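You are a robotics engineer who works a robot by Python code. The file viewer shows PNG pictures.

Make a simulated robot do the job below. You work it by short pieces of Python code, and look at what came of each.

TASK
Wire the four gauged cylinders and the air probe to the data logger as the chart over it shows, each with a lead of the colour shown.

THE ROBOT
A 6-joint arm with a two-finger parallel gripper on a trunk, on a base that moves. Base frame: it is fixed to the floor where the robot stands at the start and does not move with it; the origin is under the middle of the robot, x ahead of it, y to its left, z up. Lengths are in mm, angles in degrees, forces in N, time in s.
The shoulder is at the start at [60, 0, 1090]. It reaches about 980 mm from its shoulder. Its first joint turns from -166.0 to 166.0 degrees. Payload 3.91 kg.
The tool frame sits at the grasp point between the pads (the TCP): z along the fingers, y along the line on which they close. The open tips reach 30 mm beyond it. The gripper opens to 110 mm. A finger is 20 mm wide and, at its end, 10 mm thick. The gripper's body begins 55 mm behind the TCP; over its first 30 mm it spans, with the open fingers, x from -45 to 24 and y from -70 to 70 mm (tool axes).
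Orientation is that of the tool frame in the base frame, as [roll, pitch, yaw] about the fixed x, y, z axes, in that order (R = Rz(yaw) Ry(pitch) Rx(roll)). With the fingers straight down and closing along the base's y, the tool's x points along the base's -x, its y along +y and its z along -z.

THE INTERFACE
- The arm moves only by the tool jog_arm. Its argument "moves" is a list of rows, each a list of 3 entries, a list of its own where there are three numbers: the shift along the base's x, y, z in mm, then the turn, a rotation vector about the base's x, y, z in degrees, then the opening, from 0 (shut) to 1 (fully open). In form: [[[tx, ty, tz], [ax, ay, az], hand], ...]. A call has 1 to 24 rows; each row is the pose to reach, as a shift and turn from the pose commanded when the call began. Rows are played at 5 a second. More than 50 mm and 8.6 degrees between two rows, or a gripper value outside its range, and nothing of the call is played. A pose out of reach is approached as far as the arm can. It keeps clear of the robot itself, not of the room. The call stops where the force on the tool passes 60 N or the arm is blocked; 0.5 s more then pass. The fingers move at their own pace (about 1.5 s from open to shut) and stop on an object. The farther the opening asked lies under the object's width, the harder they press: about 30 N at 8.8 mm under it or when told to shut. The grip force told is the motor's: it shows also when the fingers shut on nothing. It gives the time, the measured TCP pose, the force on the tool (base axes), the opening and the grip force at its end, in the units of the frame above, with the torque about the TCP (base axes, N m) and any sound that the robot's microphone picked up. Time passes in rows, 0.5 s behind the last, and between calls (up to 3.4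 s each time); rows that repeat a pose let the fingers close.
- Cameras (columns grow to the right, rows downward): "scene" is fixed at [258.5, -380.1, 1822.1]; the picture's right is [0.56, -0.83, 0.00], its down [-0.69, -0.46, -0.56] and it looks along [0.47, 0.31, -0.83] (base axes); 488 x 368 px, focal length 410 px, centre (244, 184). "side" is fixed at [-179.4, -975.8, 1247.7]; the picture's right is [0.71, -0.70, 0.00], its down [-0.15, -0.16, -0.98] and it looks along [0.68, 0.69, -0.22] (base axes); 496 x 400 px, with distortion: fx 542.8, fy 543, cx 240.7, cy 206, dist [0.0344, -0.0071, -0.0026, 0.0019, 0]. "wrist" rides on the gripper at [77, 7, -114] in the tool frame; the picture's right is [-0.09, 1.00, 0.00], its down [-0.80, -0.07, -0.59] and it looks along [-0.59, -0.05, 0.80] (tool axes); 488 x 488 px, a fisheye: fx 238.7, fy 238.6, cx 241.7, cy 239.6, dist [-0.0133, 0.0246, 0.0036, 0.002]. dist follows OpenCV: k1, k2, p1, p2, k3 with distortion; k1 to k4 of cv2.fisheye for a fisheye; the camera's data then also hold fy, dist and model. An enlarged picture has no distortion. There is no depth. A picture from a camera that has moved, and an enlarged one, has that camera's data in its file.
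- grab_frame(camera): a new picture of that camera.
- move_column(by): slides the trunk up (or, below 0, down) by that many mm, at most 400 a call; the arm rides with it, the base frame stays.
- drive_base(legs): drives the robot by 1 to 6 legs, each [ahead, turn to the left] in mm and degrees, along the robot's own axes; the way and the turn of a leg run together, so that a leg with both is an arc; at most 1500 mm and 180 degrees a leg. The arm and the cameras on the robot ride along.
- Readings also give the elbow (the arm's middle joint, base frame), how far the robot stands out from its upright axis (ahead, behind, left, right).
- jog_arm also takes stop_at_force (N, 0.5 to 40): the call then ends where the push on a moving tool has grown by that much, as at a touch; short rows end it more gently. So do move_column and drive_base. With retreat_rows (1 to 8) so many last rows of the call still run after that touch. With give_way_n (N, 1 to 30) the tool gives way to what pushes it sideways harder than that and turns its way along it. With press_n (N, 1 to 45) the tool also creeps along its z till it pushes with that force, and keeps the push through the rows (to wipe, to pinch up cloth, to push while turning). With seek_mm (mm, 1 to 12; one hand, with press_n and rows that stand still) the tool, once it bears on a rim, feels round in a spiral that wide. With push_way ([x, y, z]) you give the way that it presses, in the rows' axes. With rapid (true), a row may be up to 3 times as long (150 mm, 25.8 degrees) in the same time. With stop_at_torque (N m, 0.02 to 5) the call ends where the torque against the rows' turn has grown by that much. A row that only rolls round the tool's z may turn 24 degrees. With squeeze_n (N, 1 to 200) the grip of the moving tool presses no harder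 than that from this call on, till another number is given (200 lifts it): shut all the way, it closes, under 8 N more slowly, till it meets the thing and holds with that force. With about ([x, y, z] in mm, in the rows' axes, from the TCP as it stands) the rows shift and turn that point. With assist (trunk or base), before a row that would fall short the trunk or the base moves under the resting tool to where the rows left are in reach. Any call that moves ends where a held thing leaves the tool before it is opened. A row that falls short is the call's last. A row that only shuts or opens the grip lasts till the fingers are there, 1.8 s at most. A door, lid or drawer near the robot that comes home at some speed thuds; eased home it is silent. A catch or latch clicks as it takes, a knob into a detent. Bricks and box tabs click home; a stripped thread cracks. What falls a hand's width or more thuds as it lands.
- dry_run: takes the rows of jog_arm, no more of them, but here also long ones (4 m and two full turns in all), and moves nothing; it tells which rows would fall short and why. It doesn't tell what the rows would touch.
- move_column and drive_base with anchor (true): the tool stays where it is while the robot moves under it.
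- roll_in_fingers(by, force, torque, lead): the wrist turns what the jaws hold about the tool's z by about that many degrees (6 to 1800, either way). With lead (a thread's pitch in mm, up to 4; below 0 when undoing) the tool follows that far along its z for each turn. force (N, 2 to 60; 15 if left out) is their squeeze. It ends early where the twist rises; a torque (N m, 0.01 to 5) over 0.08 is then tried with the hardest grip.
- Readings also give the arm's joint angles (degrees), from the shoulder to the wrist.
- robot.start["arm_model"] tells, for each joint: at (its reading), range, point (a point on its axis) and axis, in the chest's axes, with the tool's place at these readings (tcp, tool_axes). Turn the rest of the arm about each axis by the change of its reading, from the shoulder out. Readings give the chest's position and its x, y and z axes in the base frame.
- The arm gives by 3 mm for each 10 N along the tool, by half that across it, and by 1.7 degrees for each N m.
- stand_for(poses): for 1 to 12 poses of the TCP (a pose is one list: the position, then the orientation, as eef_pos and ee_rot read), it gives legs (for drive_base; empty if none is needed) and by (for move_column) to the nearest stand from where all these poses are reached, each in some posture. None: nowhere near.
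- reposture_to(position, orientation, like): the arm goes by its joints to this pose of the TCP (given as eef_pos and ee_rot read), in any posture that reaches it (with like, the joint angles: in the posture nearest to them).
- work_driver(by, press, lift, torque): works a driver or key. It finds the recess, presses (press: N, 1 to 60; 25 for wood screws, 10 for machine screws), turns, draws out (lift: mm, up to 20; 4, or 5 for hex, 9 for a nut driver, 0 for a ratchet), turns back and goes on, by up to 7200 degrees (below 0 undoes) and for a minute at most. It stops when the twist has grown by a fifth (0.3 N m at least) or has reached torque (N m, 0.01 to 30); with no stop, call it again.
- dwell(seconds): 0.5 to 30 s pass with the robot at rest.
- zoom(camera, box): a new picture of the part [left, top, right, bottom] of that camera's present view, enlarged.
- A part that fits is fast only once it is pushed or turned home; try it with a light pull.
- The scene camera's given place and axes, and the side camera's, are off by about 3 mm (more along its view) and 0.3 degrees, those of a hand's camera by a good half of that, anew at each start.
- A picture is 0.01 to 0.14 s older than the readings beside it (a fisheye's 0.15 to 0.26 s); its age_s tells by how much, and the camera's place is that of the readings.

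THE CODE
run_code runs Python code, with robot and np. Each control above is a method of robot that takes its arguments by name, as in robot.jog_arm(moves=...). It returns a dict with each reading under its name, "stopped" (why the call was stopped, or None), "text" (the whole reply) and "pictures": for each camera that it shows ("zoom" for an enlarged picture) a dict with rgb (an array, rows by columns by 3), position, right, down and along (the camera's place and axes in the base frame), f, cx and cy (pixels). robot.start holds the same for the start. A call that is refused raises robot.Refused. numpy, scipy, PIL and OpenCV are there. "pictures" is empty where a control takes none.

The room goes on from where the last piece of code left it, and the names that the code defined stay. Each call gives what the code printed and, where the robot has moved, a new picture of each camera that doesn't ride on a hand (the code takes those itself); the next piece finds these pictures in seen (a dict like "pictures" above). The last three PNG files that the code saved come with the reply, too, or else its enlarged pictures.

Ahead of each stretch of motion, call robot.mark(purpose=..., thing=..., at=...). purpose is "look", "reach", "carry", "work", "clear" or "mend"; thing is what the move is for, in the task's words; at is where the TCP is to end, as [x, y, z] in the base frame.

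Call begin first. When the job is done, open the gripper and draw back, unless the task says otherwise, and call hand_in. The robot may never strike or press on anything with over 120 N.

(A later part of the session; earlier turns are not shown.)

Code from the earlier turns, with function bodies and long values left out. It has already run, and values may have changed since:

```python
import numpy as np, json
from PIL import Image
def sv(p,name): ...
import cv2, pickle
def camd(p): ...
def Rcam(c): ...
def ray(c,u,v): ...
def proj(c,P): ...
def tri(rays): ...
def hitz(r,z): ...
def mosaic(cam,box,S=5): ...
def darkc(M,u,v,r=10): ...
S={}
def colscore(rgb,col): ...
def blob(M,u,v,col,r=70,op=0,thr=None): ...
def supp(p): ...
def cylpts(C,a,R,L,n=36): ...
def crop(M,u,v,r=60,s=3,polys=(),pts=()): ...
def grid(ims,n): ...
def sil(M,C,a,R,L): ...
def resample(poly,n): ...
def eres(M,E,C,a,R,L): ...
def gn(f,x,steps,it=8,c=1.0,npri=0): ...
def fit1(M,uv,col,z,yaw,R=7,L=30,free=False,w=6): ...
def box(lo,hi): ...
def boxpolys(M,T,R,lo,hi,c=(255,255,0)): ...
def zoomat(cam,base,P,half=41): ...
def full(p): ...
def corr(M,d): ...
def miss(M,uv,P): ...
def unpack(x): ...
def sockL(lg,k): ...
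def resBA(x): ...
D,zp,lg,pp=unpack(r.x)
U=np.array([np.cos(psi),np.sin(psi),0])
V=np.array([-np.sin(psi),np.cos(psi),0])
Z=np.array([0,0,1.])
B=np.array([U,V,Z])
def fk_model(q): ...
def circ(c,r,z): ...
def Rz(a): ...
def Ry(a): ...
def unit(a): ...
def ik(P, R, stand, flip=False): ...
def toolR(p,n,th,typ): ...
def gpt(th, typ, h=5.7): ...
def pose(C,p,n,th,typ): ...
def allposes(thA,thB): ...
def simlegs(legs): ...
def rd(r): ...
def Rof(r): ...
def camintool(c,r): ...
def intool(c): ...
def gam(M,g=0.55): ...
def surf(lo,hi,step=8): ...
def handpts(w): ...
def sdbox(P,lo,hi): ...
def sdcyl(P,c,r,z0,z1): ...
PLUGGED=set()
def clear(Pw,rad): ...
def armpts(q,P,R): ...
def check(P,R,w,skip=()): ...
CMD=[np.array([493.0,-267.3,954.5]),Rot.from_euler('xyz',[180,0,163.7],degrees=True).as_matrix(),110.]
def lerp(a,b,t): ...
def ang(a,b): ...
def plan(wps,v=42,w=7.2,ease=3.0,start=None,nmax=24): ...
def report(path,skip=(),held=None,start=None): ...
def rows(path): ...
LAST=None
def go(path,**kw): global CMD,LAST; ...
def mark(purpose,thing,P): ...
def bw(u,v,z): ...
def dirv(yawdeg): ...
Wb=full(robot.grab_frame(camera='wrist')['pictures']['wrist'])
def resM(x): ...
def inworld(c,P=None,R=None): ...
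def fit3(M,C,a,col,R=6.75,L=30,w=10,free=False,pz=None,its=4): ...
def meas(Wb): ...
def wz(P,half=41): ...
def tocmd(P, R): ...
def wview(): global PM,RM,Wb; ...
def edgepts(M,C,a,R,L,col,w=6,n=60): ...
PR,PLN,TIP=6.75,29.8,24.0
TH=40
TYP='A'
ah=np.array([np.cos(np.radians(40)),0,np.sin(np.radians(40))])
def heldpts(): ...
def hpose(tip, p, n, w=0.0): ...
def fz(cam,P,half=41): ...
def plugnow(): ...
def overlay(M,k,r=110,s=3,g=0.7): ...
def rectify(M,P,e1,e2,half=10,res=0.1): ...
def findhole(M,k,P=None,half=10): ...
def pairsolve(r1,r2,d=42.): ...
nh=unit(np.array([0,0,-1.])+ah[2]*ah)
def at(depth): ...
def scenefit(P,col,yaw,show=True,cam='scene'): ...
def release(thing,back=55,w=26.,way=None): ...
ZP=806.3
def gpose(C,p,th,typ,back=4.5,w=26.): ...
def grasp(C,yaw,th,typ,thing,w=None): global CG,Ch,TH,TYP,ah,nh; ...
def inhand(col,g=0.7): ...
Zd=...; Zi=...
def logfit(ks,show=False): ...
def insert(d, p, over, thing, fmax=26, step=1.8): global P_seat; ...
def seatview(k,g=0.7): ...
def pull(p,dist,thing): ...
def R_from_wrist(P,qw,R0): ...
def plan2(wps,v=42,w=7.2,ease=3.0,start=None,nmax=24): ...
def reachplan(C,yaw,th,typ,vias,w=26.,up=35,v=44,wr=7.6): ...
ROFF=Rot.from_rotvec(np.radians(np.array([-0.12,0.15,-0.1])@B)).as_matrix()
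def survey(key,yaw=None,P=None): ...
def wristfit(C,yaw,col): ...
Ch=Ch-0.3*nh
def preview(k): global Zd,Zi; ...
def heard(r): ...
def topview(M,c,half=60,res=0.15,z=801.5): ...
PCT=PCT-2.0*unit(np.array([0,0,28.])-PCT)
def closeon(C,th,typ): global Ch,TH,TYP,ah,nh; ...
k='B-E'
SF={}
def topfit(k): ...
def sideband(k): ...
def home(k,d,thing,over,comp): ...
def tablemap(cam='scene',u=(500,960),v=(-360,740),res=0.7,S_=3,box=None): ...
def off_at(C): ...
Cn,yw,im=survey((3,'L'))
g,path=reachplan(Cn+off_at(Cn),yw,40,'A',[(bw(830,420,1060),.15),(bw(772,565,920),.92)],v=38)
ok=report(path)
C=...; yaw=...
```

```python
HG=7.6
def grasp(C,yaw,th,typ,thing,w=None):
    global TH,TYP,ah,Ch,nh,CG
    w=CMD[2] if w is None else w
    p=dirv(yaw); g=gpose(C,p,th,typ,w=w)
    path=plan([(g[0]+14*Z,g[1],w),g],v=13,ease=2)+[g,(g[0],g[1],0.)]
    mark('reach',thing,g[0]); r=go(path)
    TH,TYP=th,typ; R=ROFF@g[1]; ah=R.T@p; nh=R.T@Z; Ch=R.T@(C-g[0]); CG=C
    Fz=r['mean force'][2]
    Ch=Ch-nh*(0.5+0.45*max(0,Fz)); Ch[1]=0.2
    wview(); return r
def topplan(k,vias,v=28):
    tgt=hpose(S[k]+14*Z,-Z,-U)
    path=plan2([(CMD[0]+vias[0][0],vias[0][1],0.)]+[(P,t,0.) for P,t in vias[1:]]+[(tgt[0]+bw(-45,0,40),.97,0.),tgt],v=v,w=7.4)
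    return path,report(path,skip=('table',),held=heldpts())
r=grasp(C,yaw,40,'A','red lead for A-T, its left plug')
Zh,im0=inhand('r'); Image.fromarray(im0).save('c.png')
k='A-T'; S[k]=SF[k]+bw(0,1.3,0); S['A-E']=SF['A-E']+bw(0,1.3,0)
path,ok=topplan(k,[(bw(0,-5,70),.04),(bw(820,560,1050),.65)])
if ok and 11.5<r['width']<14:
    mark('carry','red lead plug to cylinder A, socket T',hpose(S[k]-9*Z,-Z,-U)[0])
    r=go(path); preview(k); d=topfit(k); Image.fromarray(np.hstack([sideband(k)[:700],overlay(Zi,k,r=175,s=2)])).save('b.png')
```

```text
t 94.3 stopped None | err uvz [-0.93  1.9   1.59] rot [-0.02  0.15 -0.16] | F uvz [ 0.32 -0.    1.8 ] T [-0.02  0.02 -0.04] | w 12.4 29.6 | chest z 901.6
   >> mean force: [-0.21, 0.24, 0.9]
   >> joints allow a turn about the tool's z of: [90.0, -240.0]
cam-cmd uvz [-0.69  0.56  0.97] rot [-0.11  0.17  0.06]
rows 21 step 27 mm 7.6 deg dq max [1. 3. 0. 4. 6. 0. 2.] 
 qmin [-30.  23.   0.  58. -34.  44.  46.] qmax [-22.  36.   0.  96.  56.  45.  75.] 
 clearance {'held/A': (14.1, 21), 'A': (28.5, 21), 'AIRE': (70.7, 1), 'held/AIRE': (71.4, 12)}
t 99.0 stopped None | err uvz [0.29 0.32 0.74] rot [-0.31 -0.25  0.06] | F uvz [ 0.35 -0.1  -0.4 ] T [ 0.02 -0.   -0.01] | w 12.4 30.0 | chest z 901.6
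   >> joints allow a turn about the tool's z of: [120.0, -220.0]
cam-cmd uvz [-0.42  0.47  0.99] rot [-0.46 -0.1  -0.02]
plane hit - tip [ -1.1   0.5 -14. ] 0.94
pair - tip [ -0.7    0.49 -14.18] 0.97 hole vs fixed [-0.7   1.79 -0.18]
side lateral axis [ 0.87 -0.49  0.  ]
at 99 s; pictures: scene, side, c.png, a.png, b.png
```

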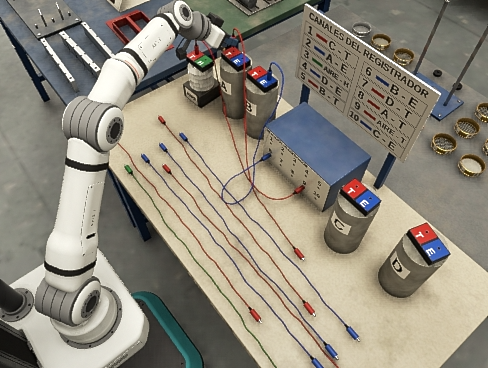

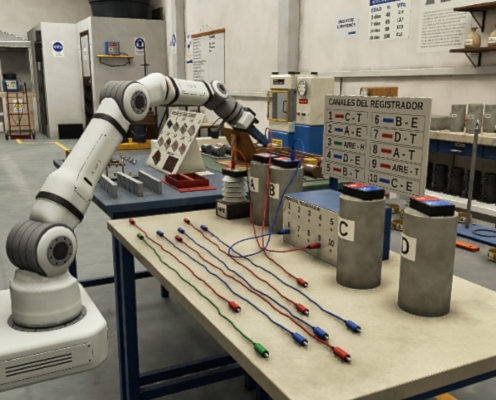

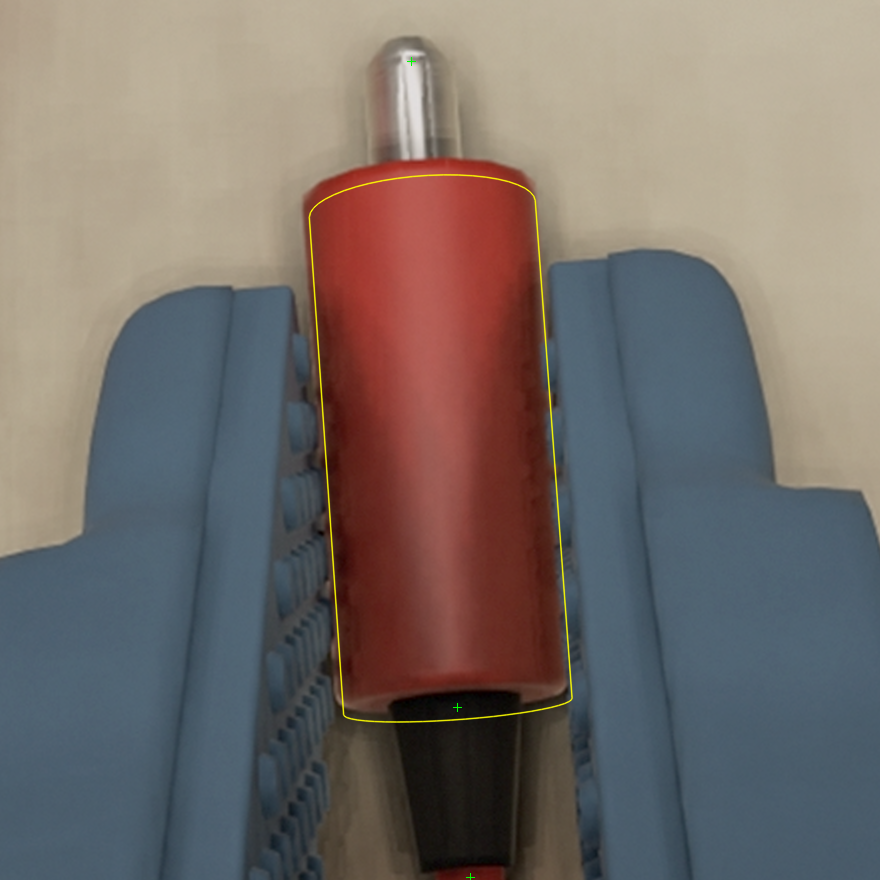

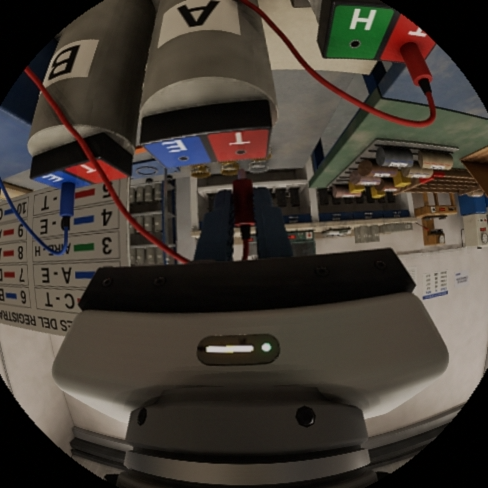

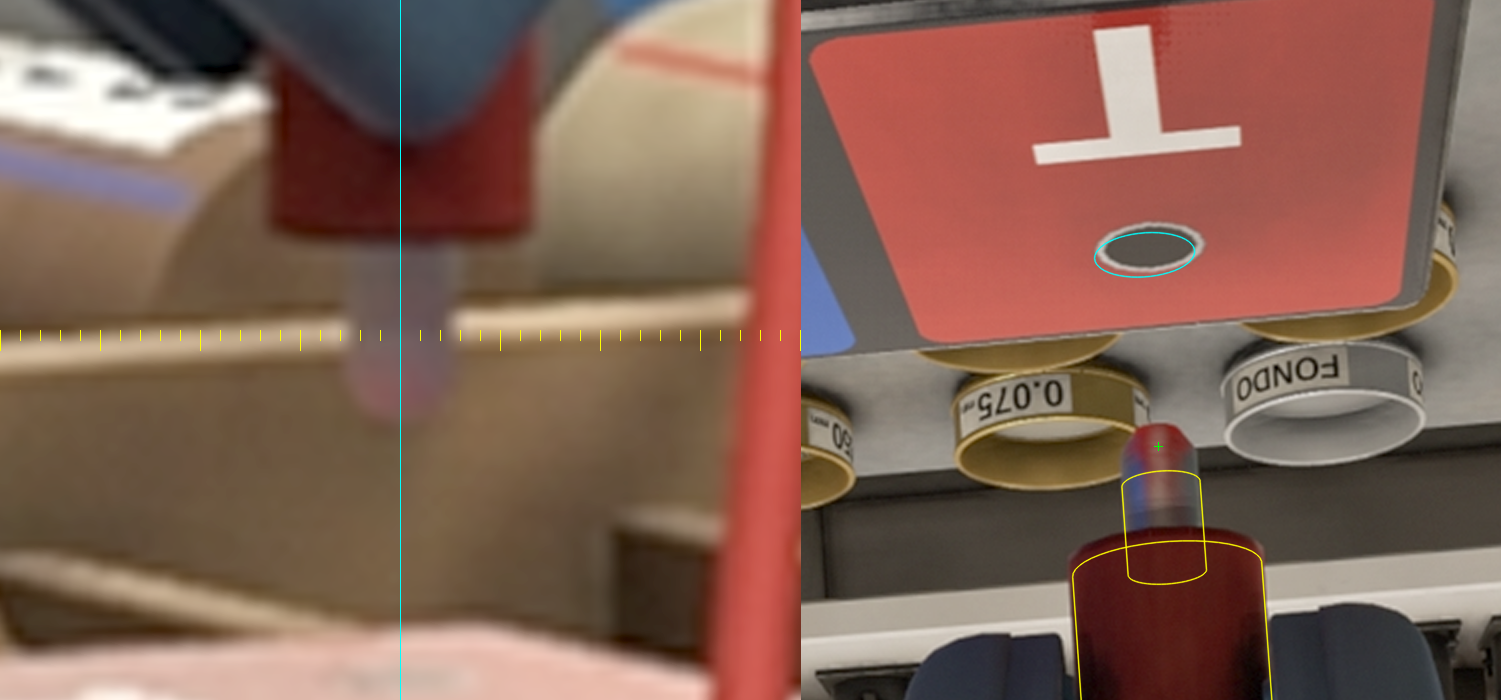

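```python
ok=home(k,bw(0.3,0.6,-13.2),'red lead plug in cylinder A, socket T',12.5,0.65)
```

```text
t 102.5 stopped None | err uvz [-1.37  0.33 12.04] rot [ 0.07 -1.75  0.02] | F uvz [ 4.56  1.17 20.7 ] T [ 0.02 -0.51  0.03] | w 12.4 30.4 | chest z 901.5
   >> mean force: [4.45, -0.45, 20.59]
   >> joints allow a turn about the tool's z of: [120.0, -220.0]
   >> heard: snap
depth by reading 9.5
t 103.8 stopped None | err uvz [-0.35  0.45 -3.27] rot [-0.38  0.45 -0.02] | F uvz [-1.03 -2.02 -8.6 ] T [-0.07  0.23 -0.06] | w 12.4 29.6 | chest z 900.8
   >> mean force: [-1.54, -1.64, -7.8]
   >> joints allow a turn about the tool's z of: [120.0, -220.0]
pull 7.8 N depth by reading 8.5
cam-cmd uvz [ 0.77  0.93 -3.93] rot [-0.56  0.49 -0.14]
HOME
at 104 s; pictures: scene, side, a.png
```

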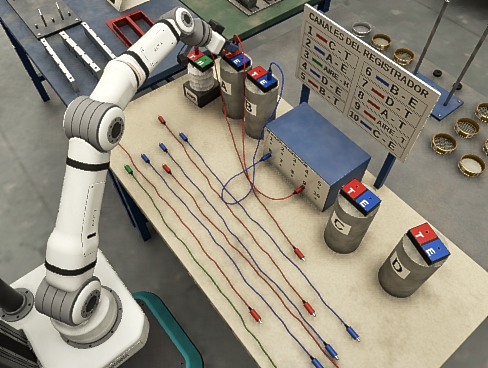

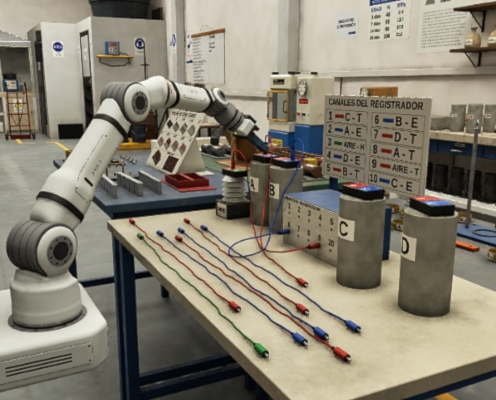

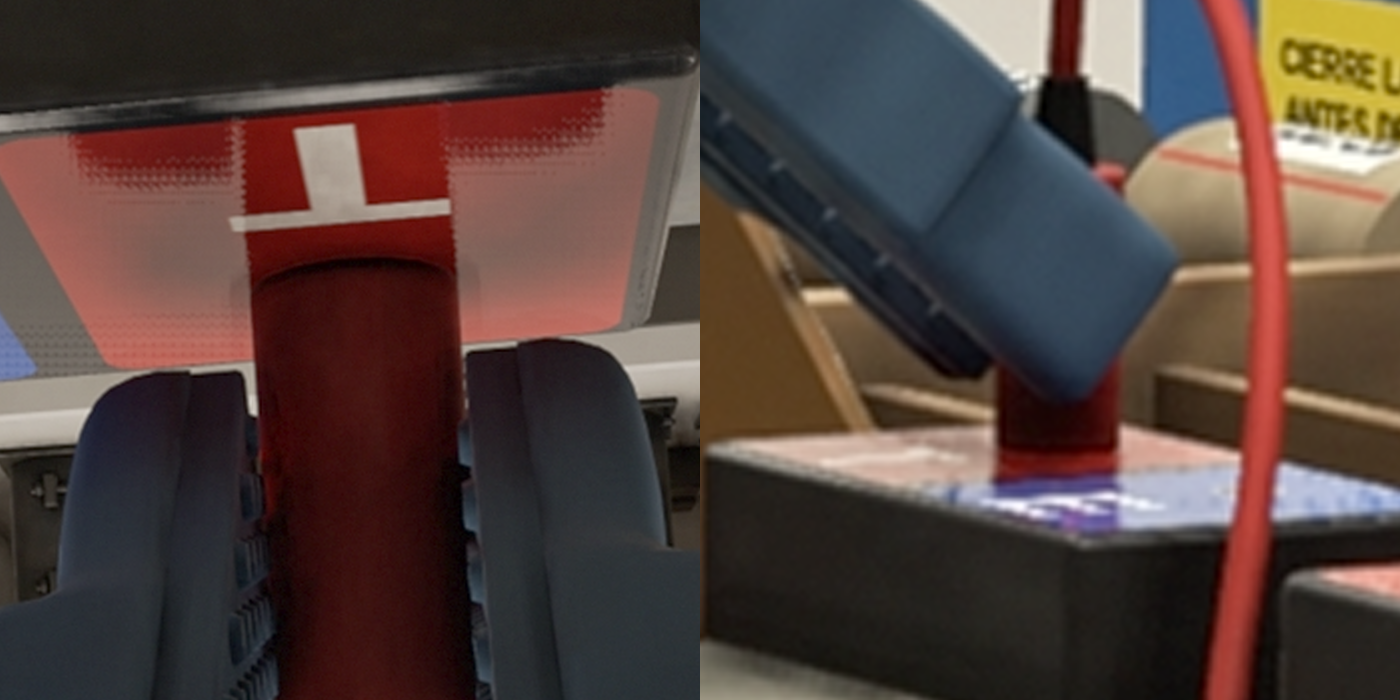

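```python
PLUGGED.add('A-T'); r=release('plug in cylinder A, socket T')
im,MM=tablemap(); Image.fromarray(im).save('a.png')
```

```text
t 106.3 stopped None | err uvz [ 0.25 -0.09  0.89] rot [ 0.01  0.05 -0.16] | F uvz [ 0.5  -0.57 -0.6 ] T [ 0.01  0.01 -0.01] | w 25.5 0.0 | chest z 901.1
   >> joints allow a turn about the tool's z of: [120.0, -220.0]
at 106 s; pictures: scene, side, a.png
```

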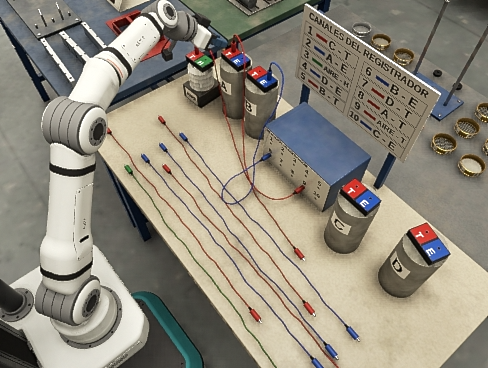

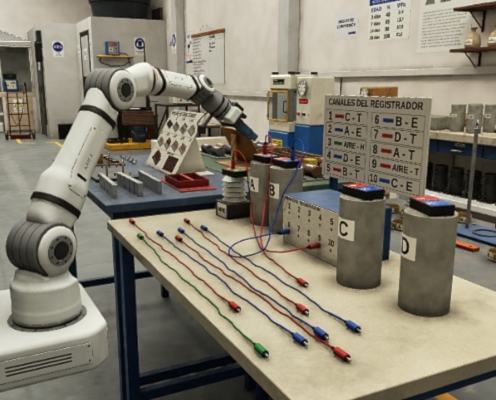

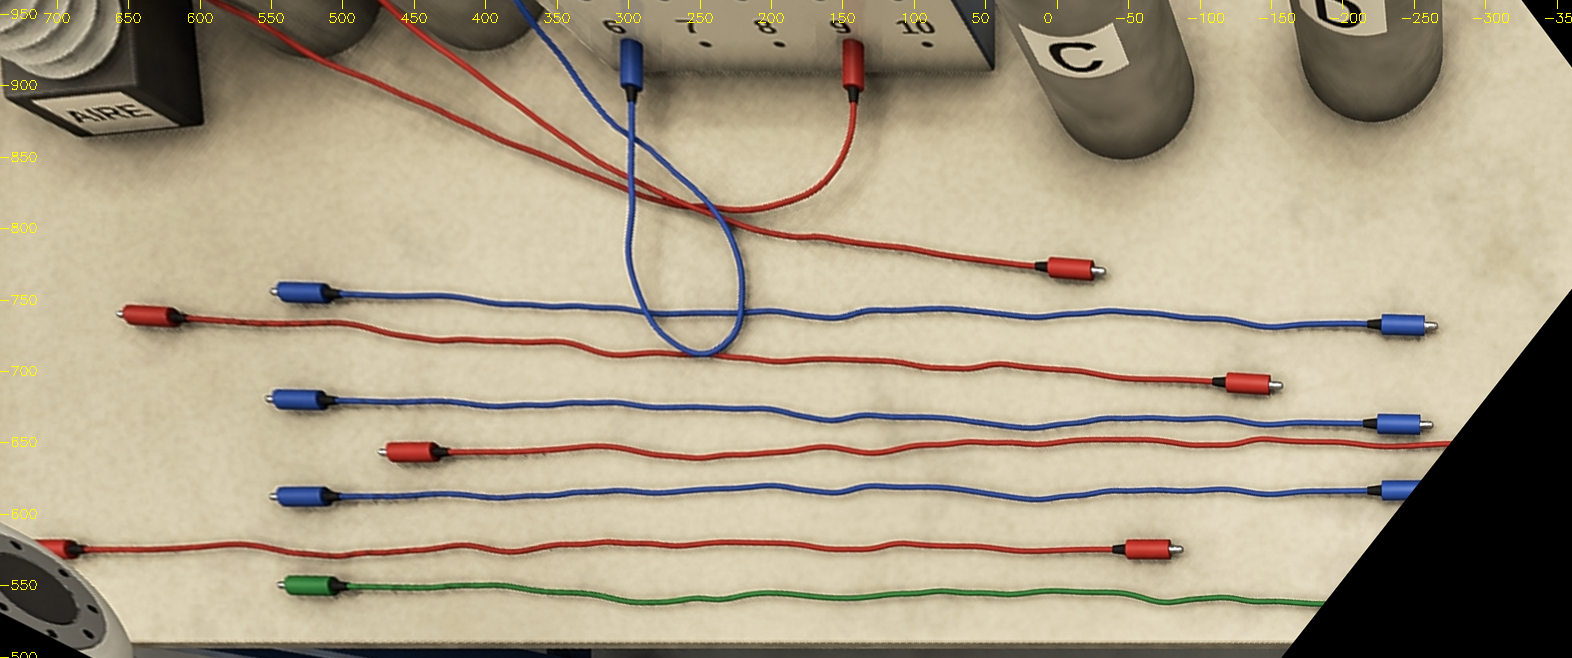

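```python
Cn,yw,im=survey((3,'R'),yaw=-115,P=bw(770,-11,ZP)); Image.fromarray(im).save('b.png')
g,path=reachplan(Cn+off_at(Cn),yw,35,'B',[(bw(800,480,1090),.1),(bw(765,60,925),.9)])
ok=report(path); print(ok)
if ok:
    mark('reach','red lead from A-T, its other plug',g[0]); r=go(path)
    C,yaw,e,n=wristfit(Cn+off_at(Cn),yw,'r')
```

```text
scene plug [770.74 -10.88 806.3 ] yaw -113.8 e 0.47 56
 moved [  6.83 157.82   0.38]
rows 18 step 43 mm 7.4 deg dq max [4. 5. 0. 7. 0. 1. 5.] 
 qmin [-31.   9.   0.  66. -43.  44.  50.] qmax [ 11.  30.   0. 106. -36.  58. 112.] 
 clearance {'table': (34.1, 18), 'plugA-T': (39.2, 1), 'A': (46.0, 2), 'B': (93.3, 6)}
True
t 110.4 stopped None | err uvz [0.71 0.04 0.79] rot [0.07 0.05 0.23] | F uvz [ 0.32 -0.    0.1 ] T [-0.    0.04 -0.01] | w 25.5 0.1 | chest z 901.1
   >> joints allow a turn about the tool's z of: [60.0, -280.0]
cam-cmd uvz [0.52 1.2  1.64] rot [0.07 0.13 0.05]
wrist plug [771.23  -7.52 806.3 ] diff [-0.61  2.43  0.  ] yaw -112.7 e 0.35 n 51
at 110 s; pictures: scene, side, b.png, a.png
```

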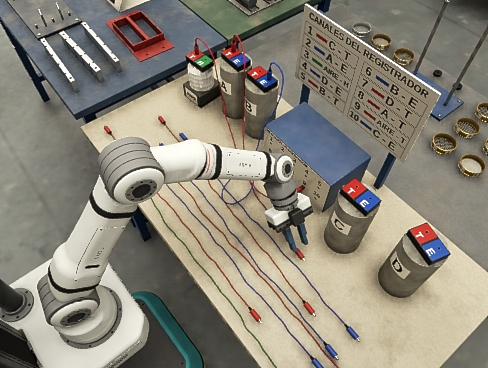

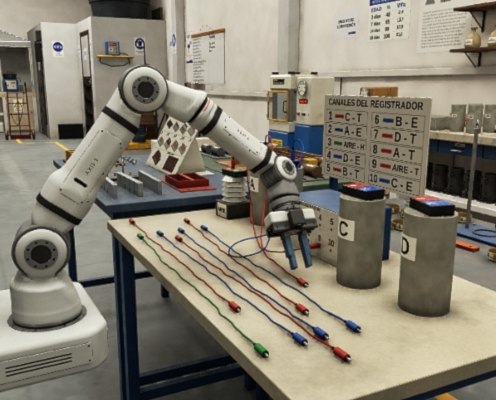

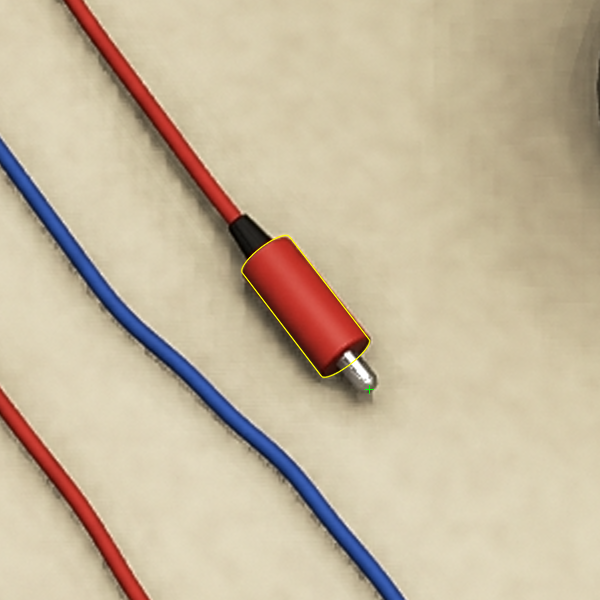

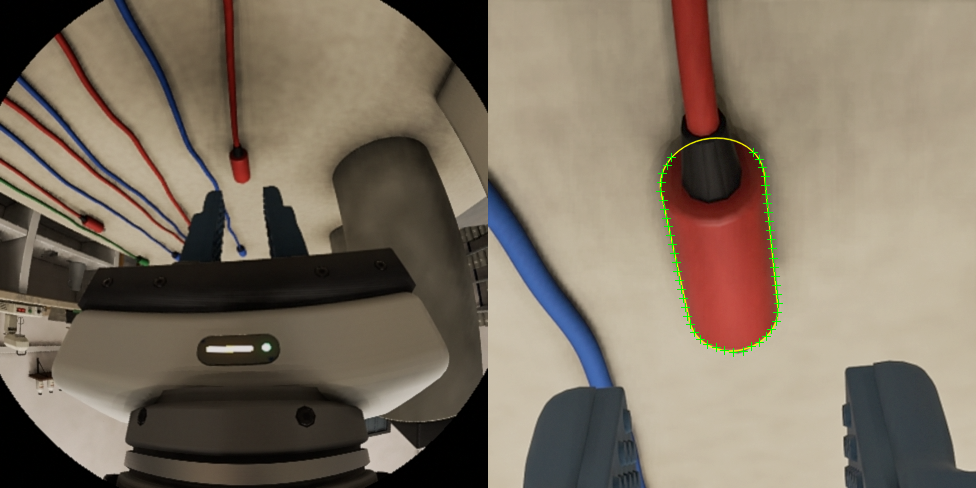

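```python
C=C-1.2*V
r=grasp(C,yaw,35,'B','red lead from A-T, its other plug')
Zh,im0=inhand('r'); Image.fromarray(im0).save('c.png')
def logplan(k,vias,v=28,last=(-30,0,35)):
    tgt=hpose(S[k]-18*U,U,Z)
    path=plan2([(CMD[0]+vias[0][0],vias[0][1],0.)]+[(P,t,0.) for P,t in vias[1:]]+[(tgt[0]+bw(*last),.97,0.),tgt],v=v,w=7.4)
    return path,report(path,skip=('table',),held=heldpts())
def logview(k):
    preview(k); ry,Q,c,im=findhole(Zi,k,half=9); C_,ax_=plugnow(); d=Q-(C_+ax_*TIP); print('hole - tip',B@d,round(c,2)); return d
for j in range(1,11): S[j]=sockL(lg,j)+bw(1.3,1.2,0)
k=8
path,ok=logplan(k,[(bw(5,5,50),.08),(bw(825,110,915),.75)],last=(-18,-5,40))
if ok and 11.5<r['width']<14:
    mark('carry','red lead plug to logger channel 8',hpose(S[k]+9*U,U,Z)[0])
    r=go(path); d=logview(k)
```

```text
t 112.0 stopped None | err uvz [-0.83  1.26  1.09] rot [-0.01  0.22 -0.1 ] | F uvz [1.3  0.21 1.5 ] T [ 0.02  0.02 -0.03] | w 12.4 29.6 | chest z 901.1
   >> mean force: [0.32, 0.1, 1.29]
   >> joints allow a turn about the tool's z of: [50.0, -280.0]
cam-cmd uvz [-0.36  0.32  2.13] rot [-0.05  0.21 -0.04]
rows 17 step 24 mm 7.5 deg dq max [ 2.  3.  0.  1.  5.  3. 10.] 
 qmin [  6.  17.   0. 101. -45.  12. -17.] qmax [ 13.  32.   0. 112.  13.  53. 115.] 
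 clearance {'held/logger': (16.6, 17), 'logger': (31.5, 17), 'plug9': (31.7, 16), 'held/plug9': (33.9, 14)}
t 115.8 stopped None | err uvz [-0.11  0.69 -1.38] rot [ 0.21 -0.25 -0.18] | F uvz [-0.15  0.48 -0.5 ] T [0.01 0.01 0.02] | w 12.4 29.9 | chest z 901.1
   >> joints allow a turn about the tool's z of: [190.0, -160.0]
cam-cmd uvz [-0.23  1.   -0.58] rot [ 0.06 -0.23 -0.33]
hole - tip [18.    0.22 -1.97] 0.89
at 116 s; pictures: scene, side, c.png, b.png, a.png
```

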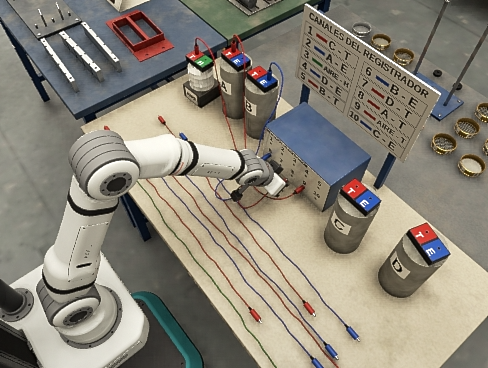

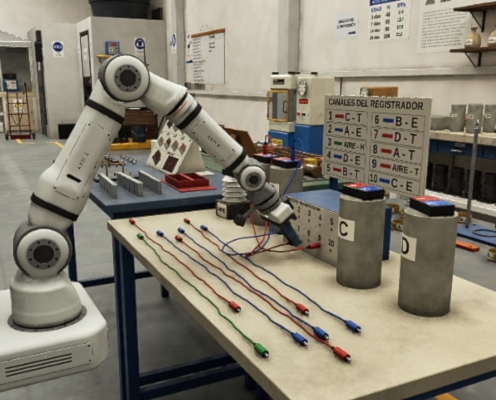

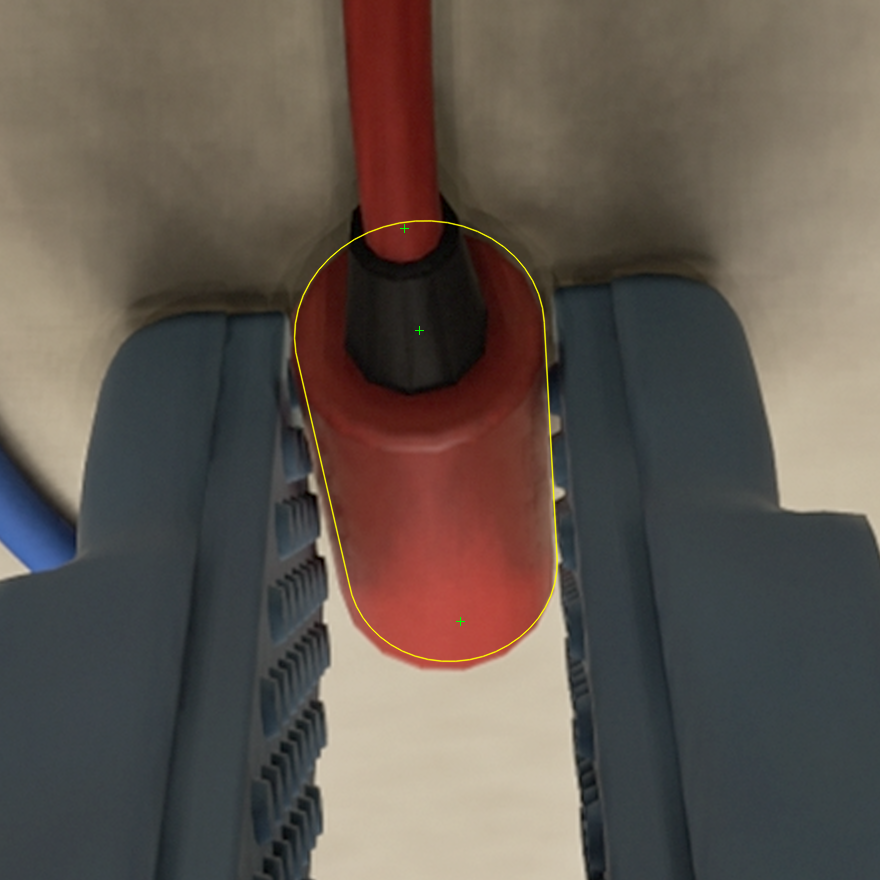

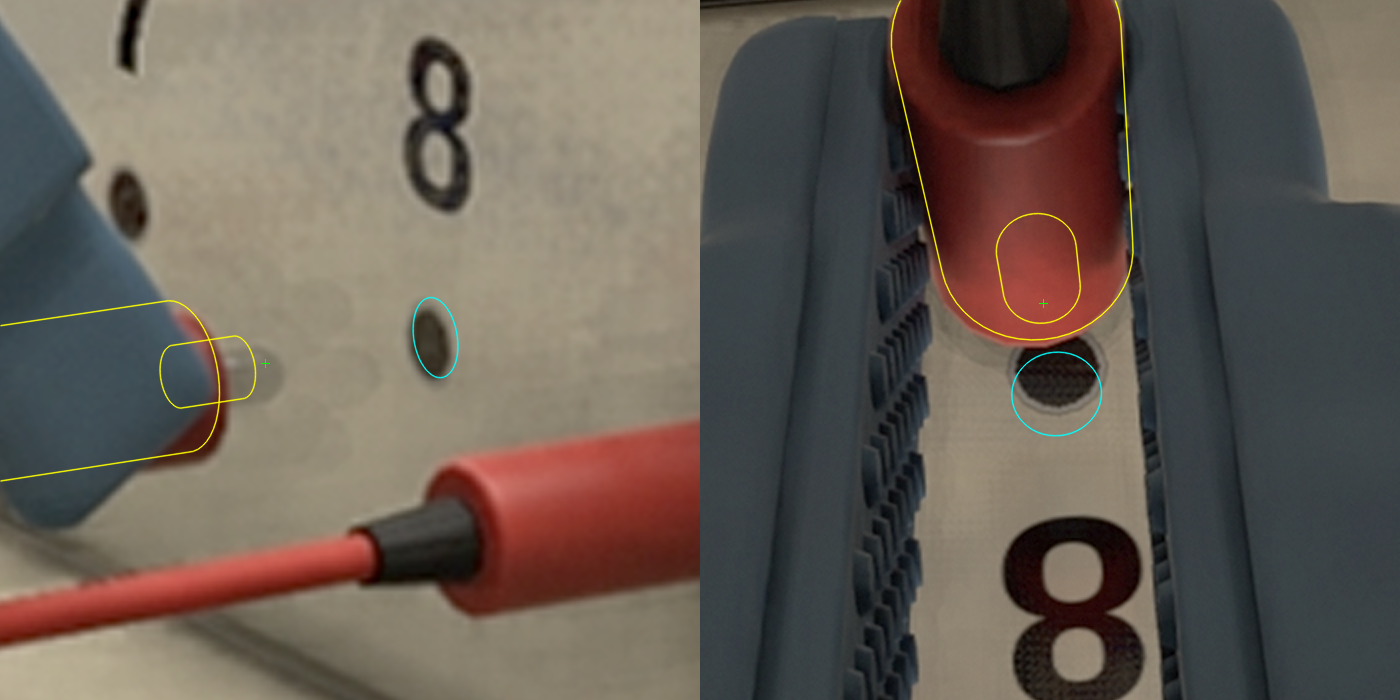

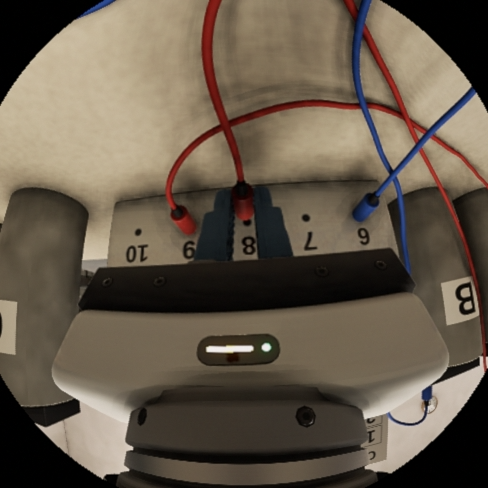

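```python
H_,ims=logfit([10,7,8])
print('hole - tip',B@(H_-plugnow()[0]-plugnow()[1]*TIP))
def sideband(k,half=20):
    if isinstance(k,int):
        P=sockL(lg,k); e1,e2=U,-Z; c=P-14*U
    else:
        o,dd=ray(Zd,*proj(Zd,SF[k])[0]); e1=unit(np.cross(dd,Z)); e2=-Z; c=SF[k]+12*Z; print('side lateral axis',B@e1)
    im,t=rectify(Zd,c,e1,e2,half,half/350); im=np.ascontiguousarray(gam({'rgb':im},.7)['rgb'])[:700,:700]; s=350/half
    for x in range(-half,half+1):
        a=int(round(350+x*s)); l=8 if x%5 else 16
        if isinstance(k,int): cv2.line(im,(350,a),(350+l,a),(255,255,0),1); cv2.line(im,(a,0),(a,l),(255,255,0),1)
        else: cv2.line(im,(a,350),(a,350+l),(255,255,0),1); cv2.line(im,(0,a),(l,a),(255,255,0),1)
    if isinstance(k,int): cv2.line(im,(0,350),(700,350),(0,255,255),1)
    else: cv2.line(im,(350,0),(350,700),(0,255,255),1)
    return np.ascontiguousarray(im)
Zd=fz('side',S[k]-15*U)
Image.fromarray(np.hstack([sideband(k),overlay(wz(S[k]-10*U),k,r=175,s=2)])).save('b.png')
```

```text
hole 10 [ 0.   -0.38 -1.67] 0.95; hole 7 [ 0.    0.57 -2.3 ] 0.94; hole 8 [ 0.    0.21 -1.95] 0.89;
 shift uvz [-1.49  0.17 -1.39] yaw 0.32 rms 0.07
hole - tip [16.51  0.17 -1.39]
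at 116 s; pictures: b.png
```

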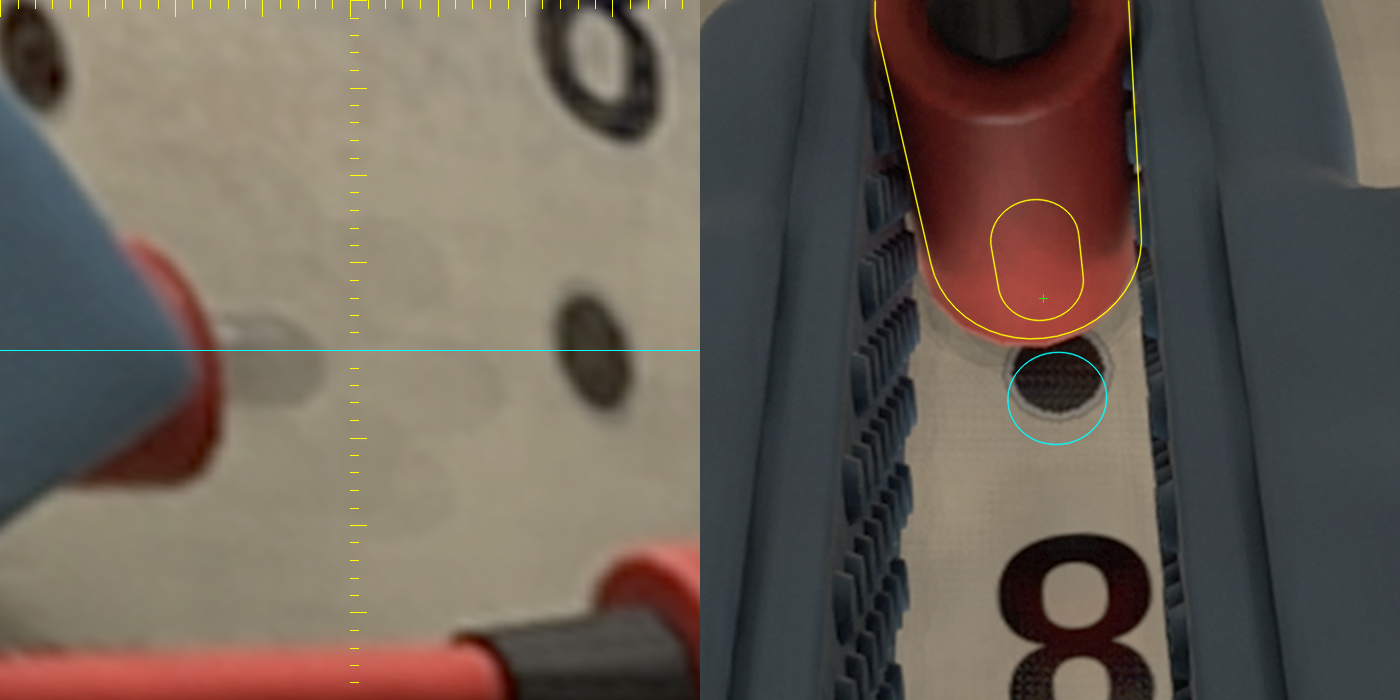

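```python
r=rd(robot.dwell(seconds=0.5)); print(r['time_s'],B@(np.array(r['eef_pos'])-CMD[0]))
d=logview(k); print(Wb['age_s'])
H_,ims=logfit([10,7,8])
Image.fromarray(np.hstack([sideband(k),overlay(wz(S[k]-10*U),k,r=175,s=2)])).save('b.png')
```

```text
116.3 [-0.27  0.53 -1.08]
cam-cmd uvz [-0.32  0.89 -0.36] rot [ 0.06 -0.24 -0.37]
hole - tip [18.    0.35 -0.21] 0.93
0.195
 hole 10 [ 0.   -0.54  0.46] 0.94; hole 7 [ 0.    0.97 -0.4 ] 0.94; hole 8 [-0.    0.36 -0.18] 0.93;
 shift uvz [-2.33  0.33  0.84] yaw 0.48 rms 0.09
at 116 s; pictures: scene, side, a.png, b.png
```

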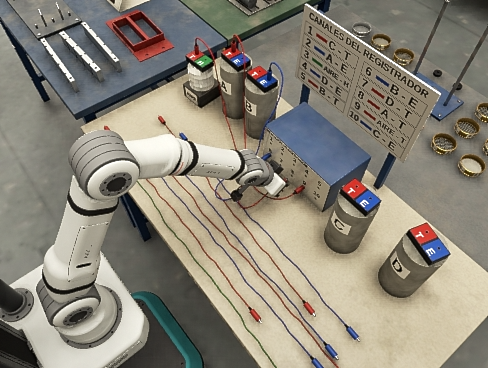

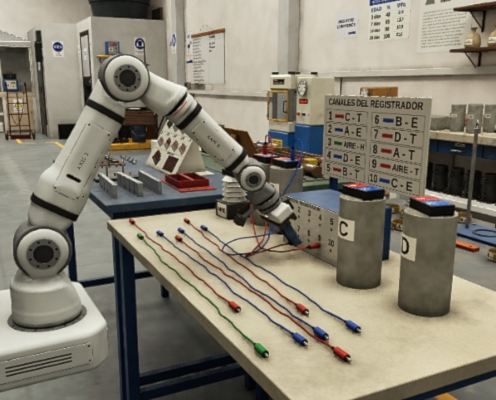

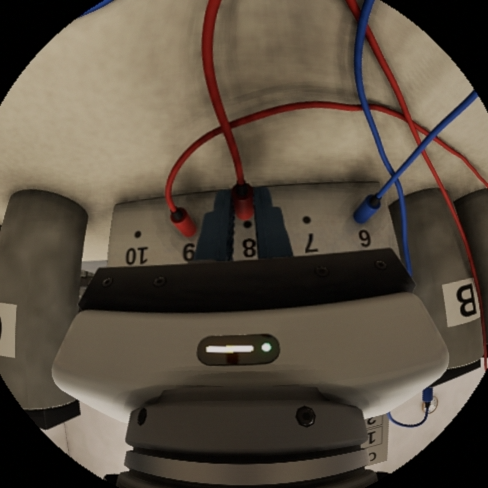

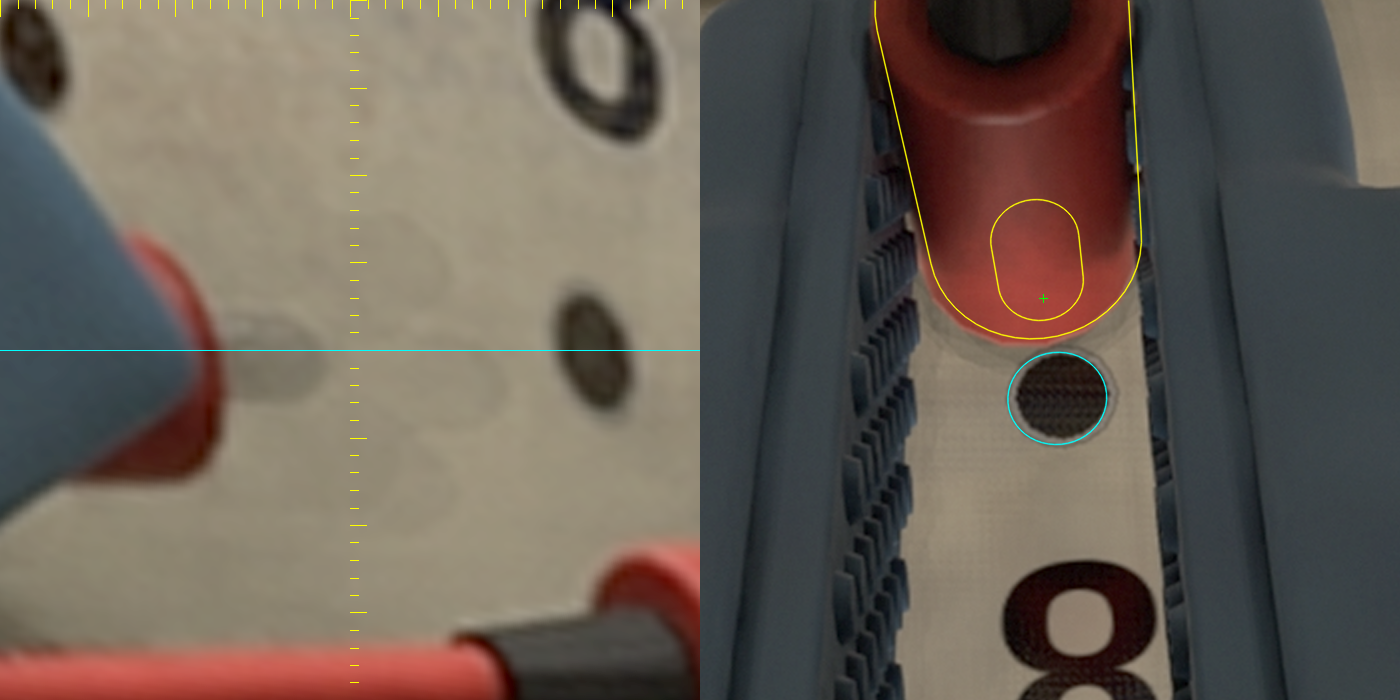

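```python
PCT=PCT+0.8*unit(np.array([0,0,28.])-PCT)
ok=home(k,bw(15.6,0.45,0.45),'red lead plug in logger channel 8',8.3,0.42)
if ok:
    PLUGGED.add(8); r=release('plug in logger channel 8')
    im,MM=tablemap(); Image.fromarray(im).save('b.png'); sv(fz('side',bw(850,250,880),half=85),'c.png')
```

```text
t 119.4 stopped None | err uvz [-6.92  0.51  0.87] rot [0.13 0.65 0.06] | F uvz [-14.22   0.74  -1.4 ] T [0.03 0.36 0.1 ] | w 12.3 29.7 | chest z 901.5
   >> mean force: [-13.02, 5.47, -1.13]
   >> joints allow a turn about the tool's z of: [180.0, -160.0]
   >> heard: snap
depth by reading 10.4
t 120.3 stopped None | err uvz [0.5  0.7  0.37] rot [-0.04 -0.25 -0.15] | F uvz [ 0.62 -1.59 -1.4 ] T [ 0.01  0.04 -0.02] | w 12.3 30.2 | chest z 901.4
   >> mean force: [0.51, -1.68, -2.13]
   >> joints allow a turn about the tool's z of: [180.0, -160.0]
pull 1.0 N depth by reading 10.0
cam-cmd uvz [0.97 0.86 0.72] rot [-0.19 -0.19 -0.21]
CHECK
at 120 s; pictures: scene, side, a.png
```

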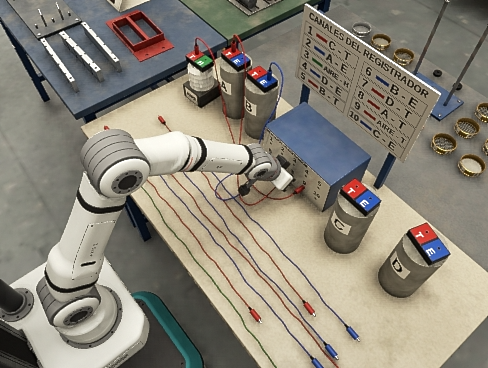

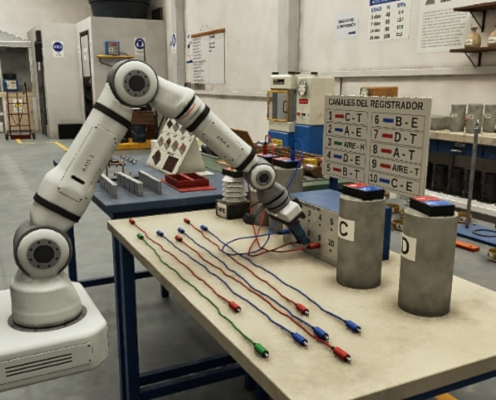

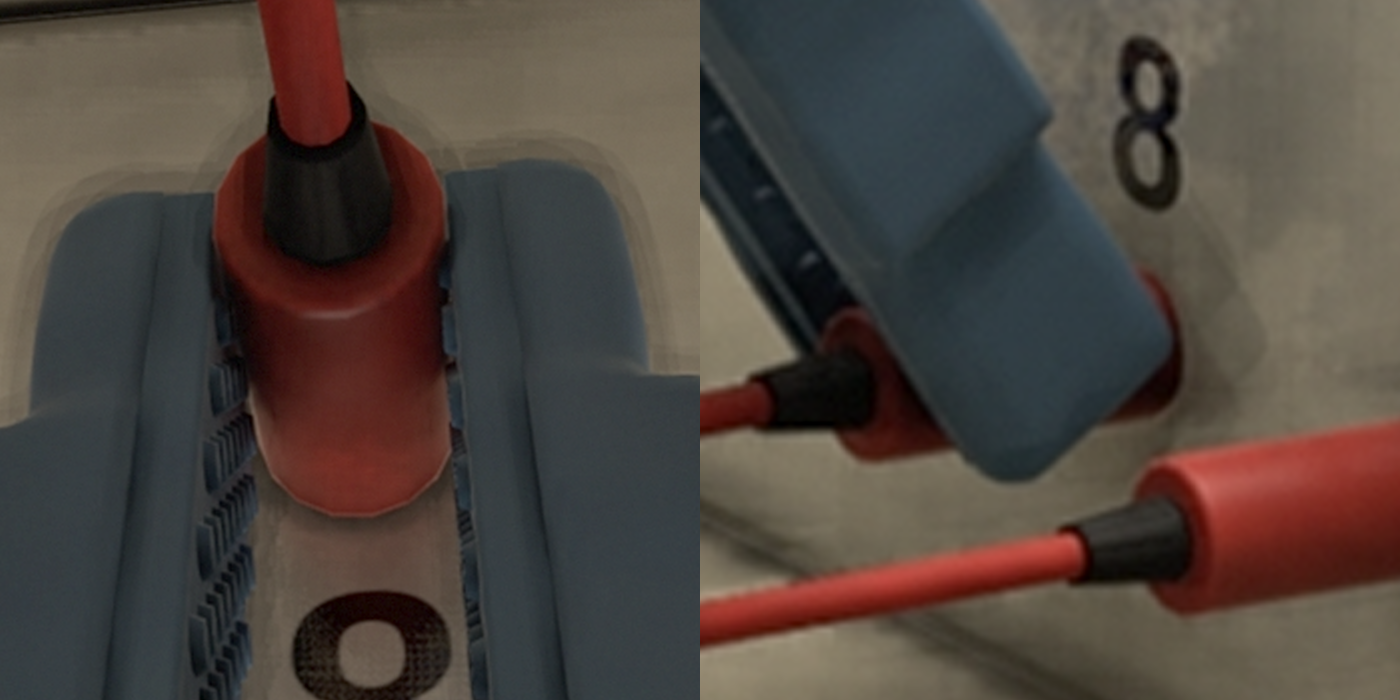

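```python
f=pull(U,1.8,'light pull on red lead plug in logger channel 8')
if f>2.3:
    PLUGGED.add(8); r=release('plug in logger channel 8')
    im,MM=tablemap(); Image.fromarray(im).save('b.png'); sv(fz('side',bw(850,250,880),half=85),'c.png')
def home(k,d,thing,over=None):
    p=U if isinstance(k,int) else -Z
    over=over or (9.0 if isinstance(k,int) else 11.5); comp=0.5 if isinstance(k,int) else 0.58
    r=insert(d,p,over,'press '+thing,fmax=30,step=2.0)
    ok=False
    if heard(r) and not r['stopped']:
        F=-(np.array(r['mean force'])@p)
        f=pull(p,0.5*comp*F+0.5*over+2.4,'light pull on '+thing); ok=f>2.3
        if 'heard' in LAST['text']: ok=False
    Image.fromarray(seatview(k)).save('a.png'); print('HOME' if ok else 'CHECK'); return ok
_plan2=plan2
def plan2(wps,v=42,w=7.2,ease=3.0,start=None,nmax=23):
    p=_plan2(wps,v,w,ease,start,nmax); return p[:-1]+[lerp(p[-2],p[-1],.9),p[-1]]
```

```text
t 121.2 stopped None | err uvz [ 2.84  0.98 -0.43] rot [-0.12 -0.45 -0.11] | F uvz [ 6.83  0.33 -1.8 ] T [ 0.03 -0.07  0.01] | w 12.3 30.0 | chest z 901.4
   >> mean force: [6.15, -2.0, -1.73]
   >> joints allow a turn about the tool's z of: [190.0, -160.0]
pull 6.5 N depth by reading 10.5
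t 123.8 stopped None | err uvz [-1.77  1.13  0.9 ] rot [-0.12 -0.45 -0.11] | F uvz [0.92 0.72 0.3 ] T [-0.03 -0.04 -0.04] | w 25.7 0.1 | chest z 901.4
   >> joints allow a turn about the tool's z of: [180.0, -160.0]
at 124 s; pictures: scene, side, b.png, c.png
```

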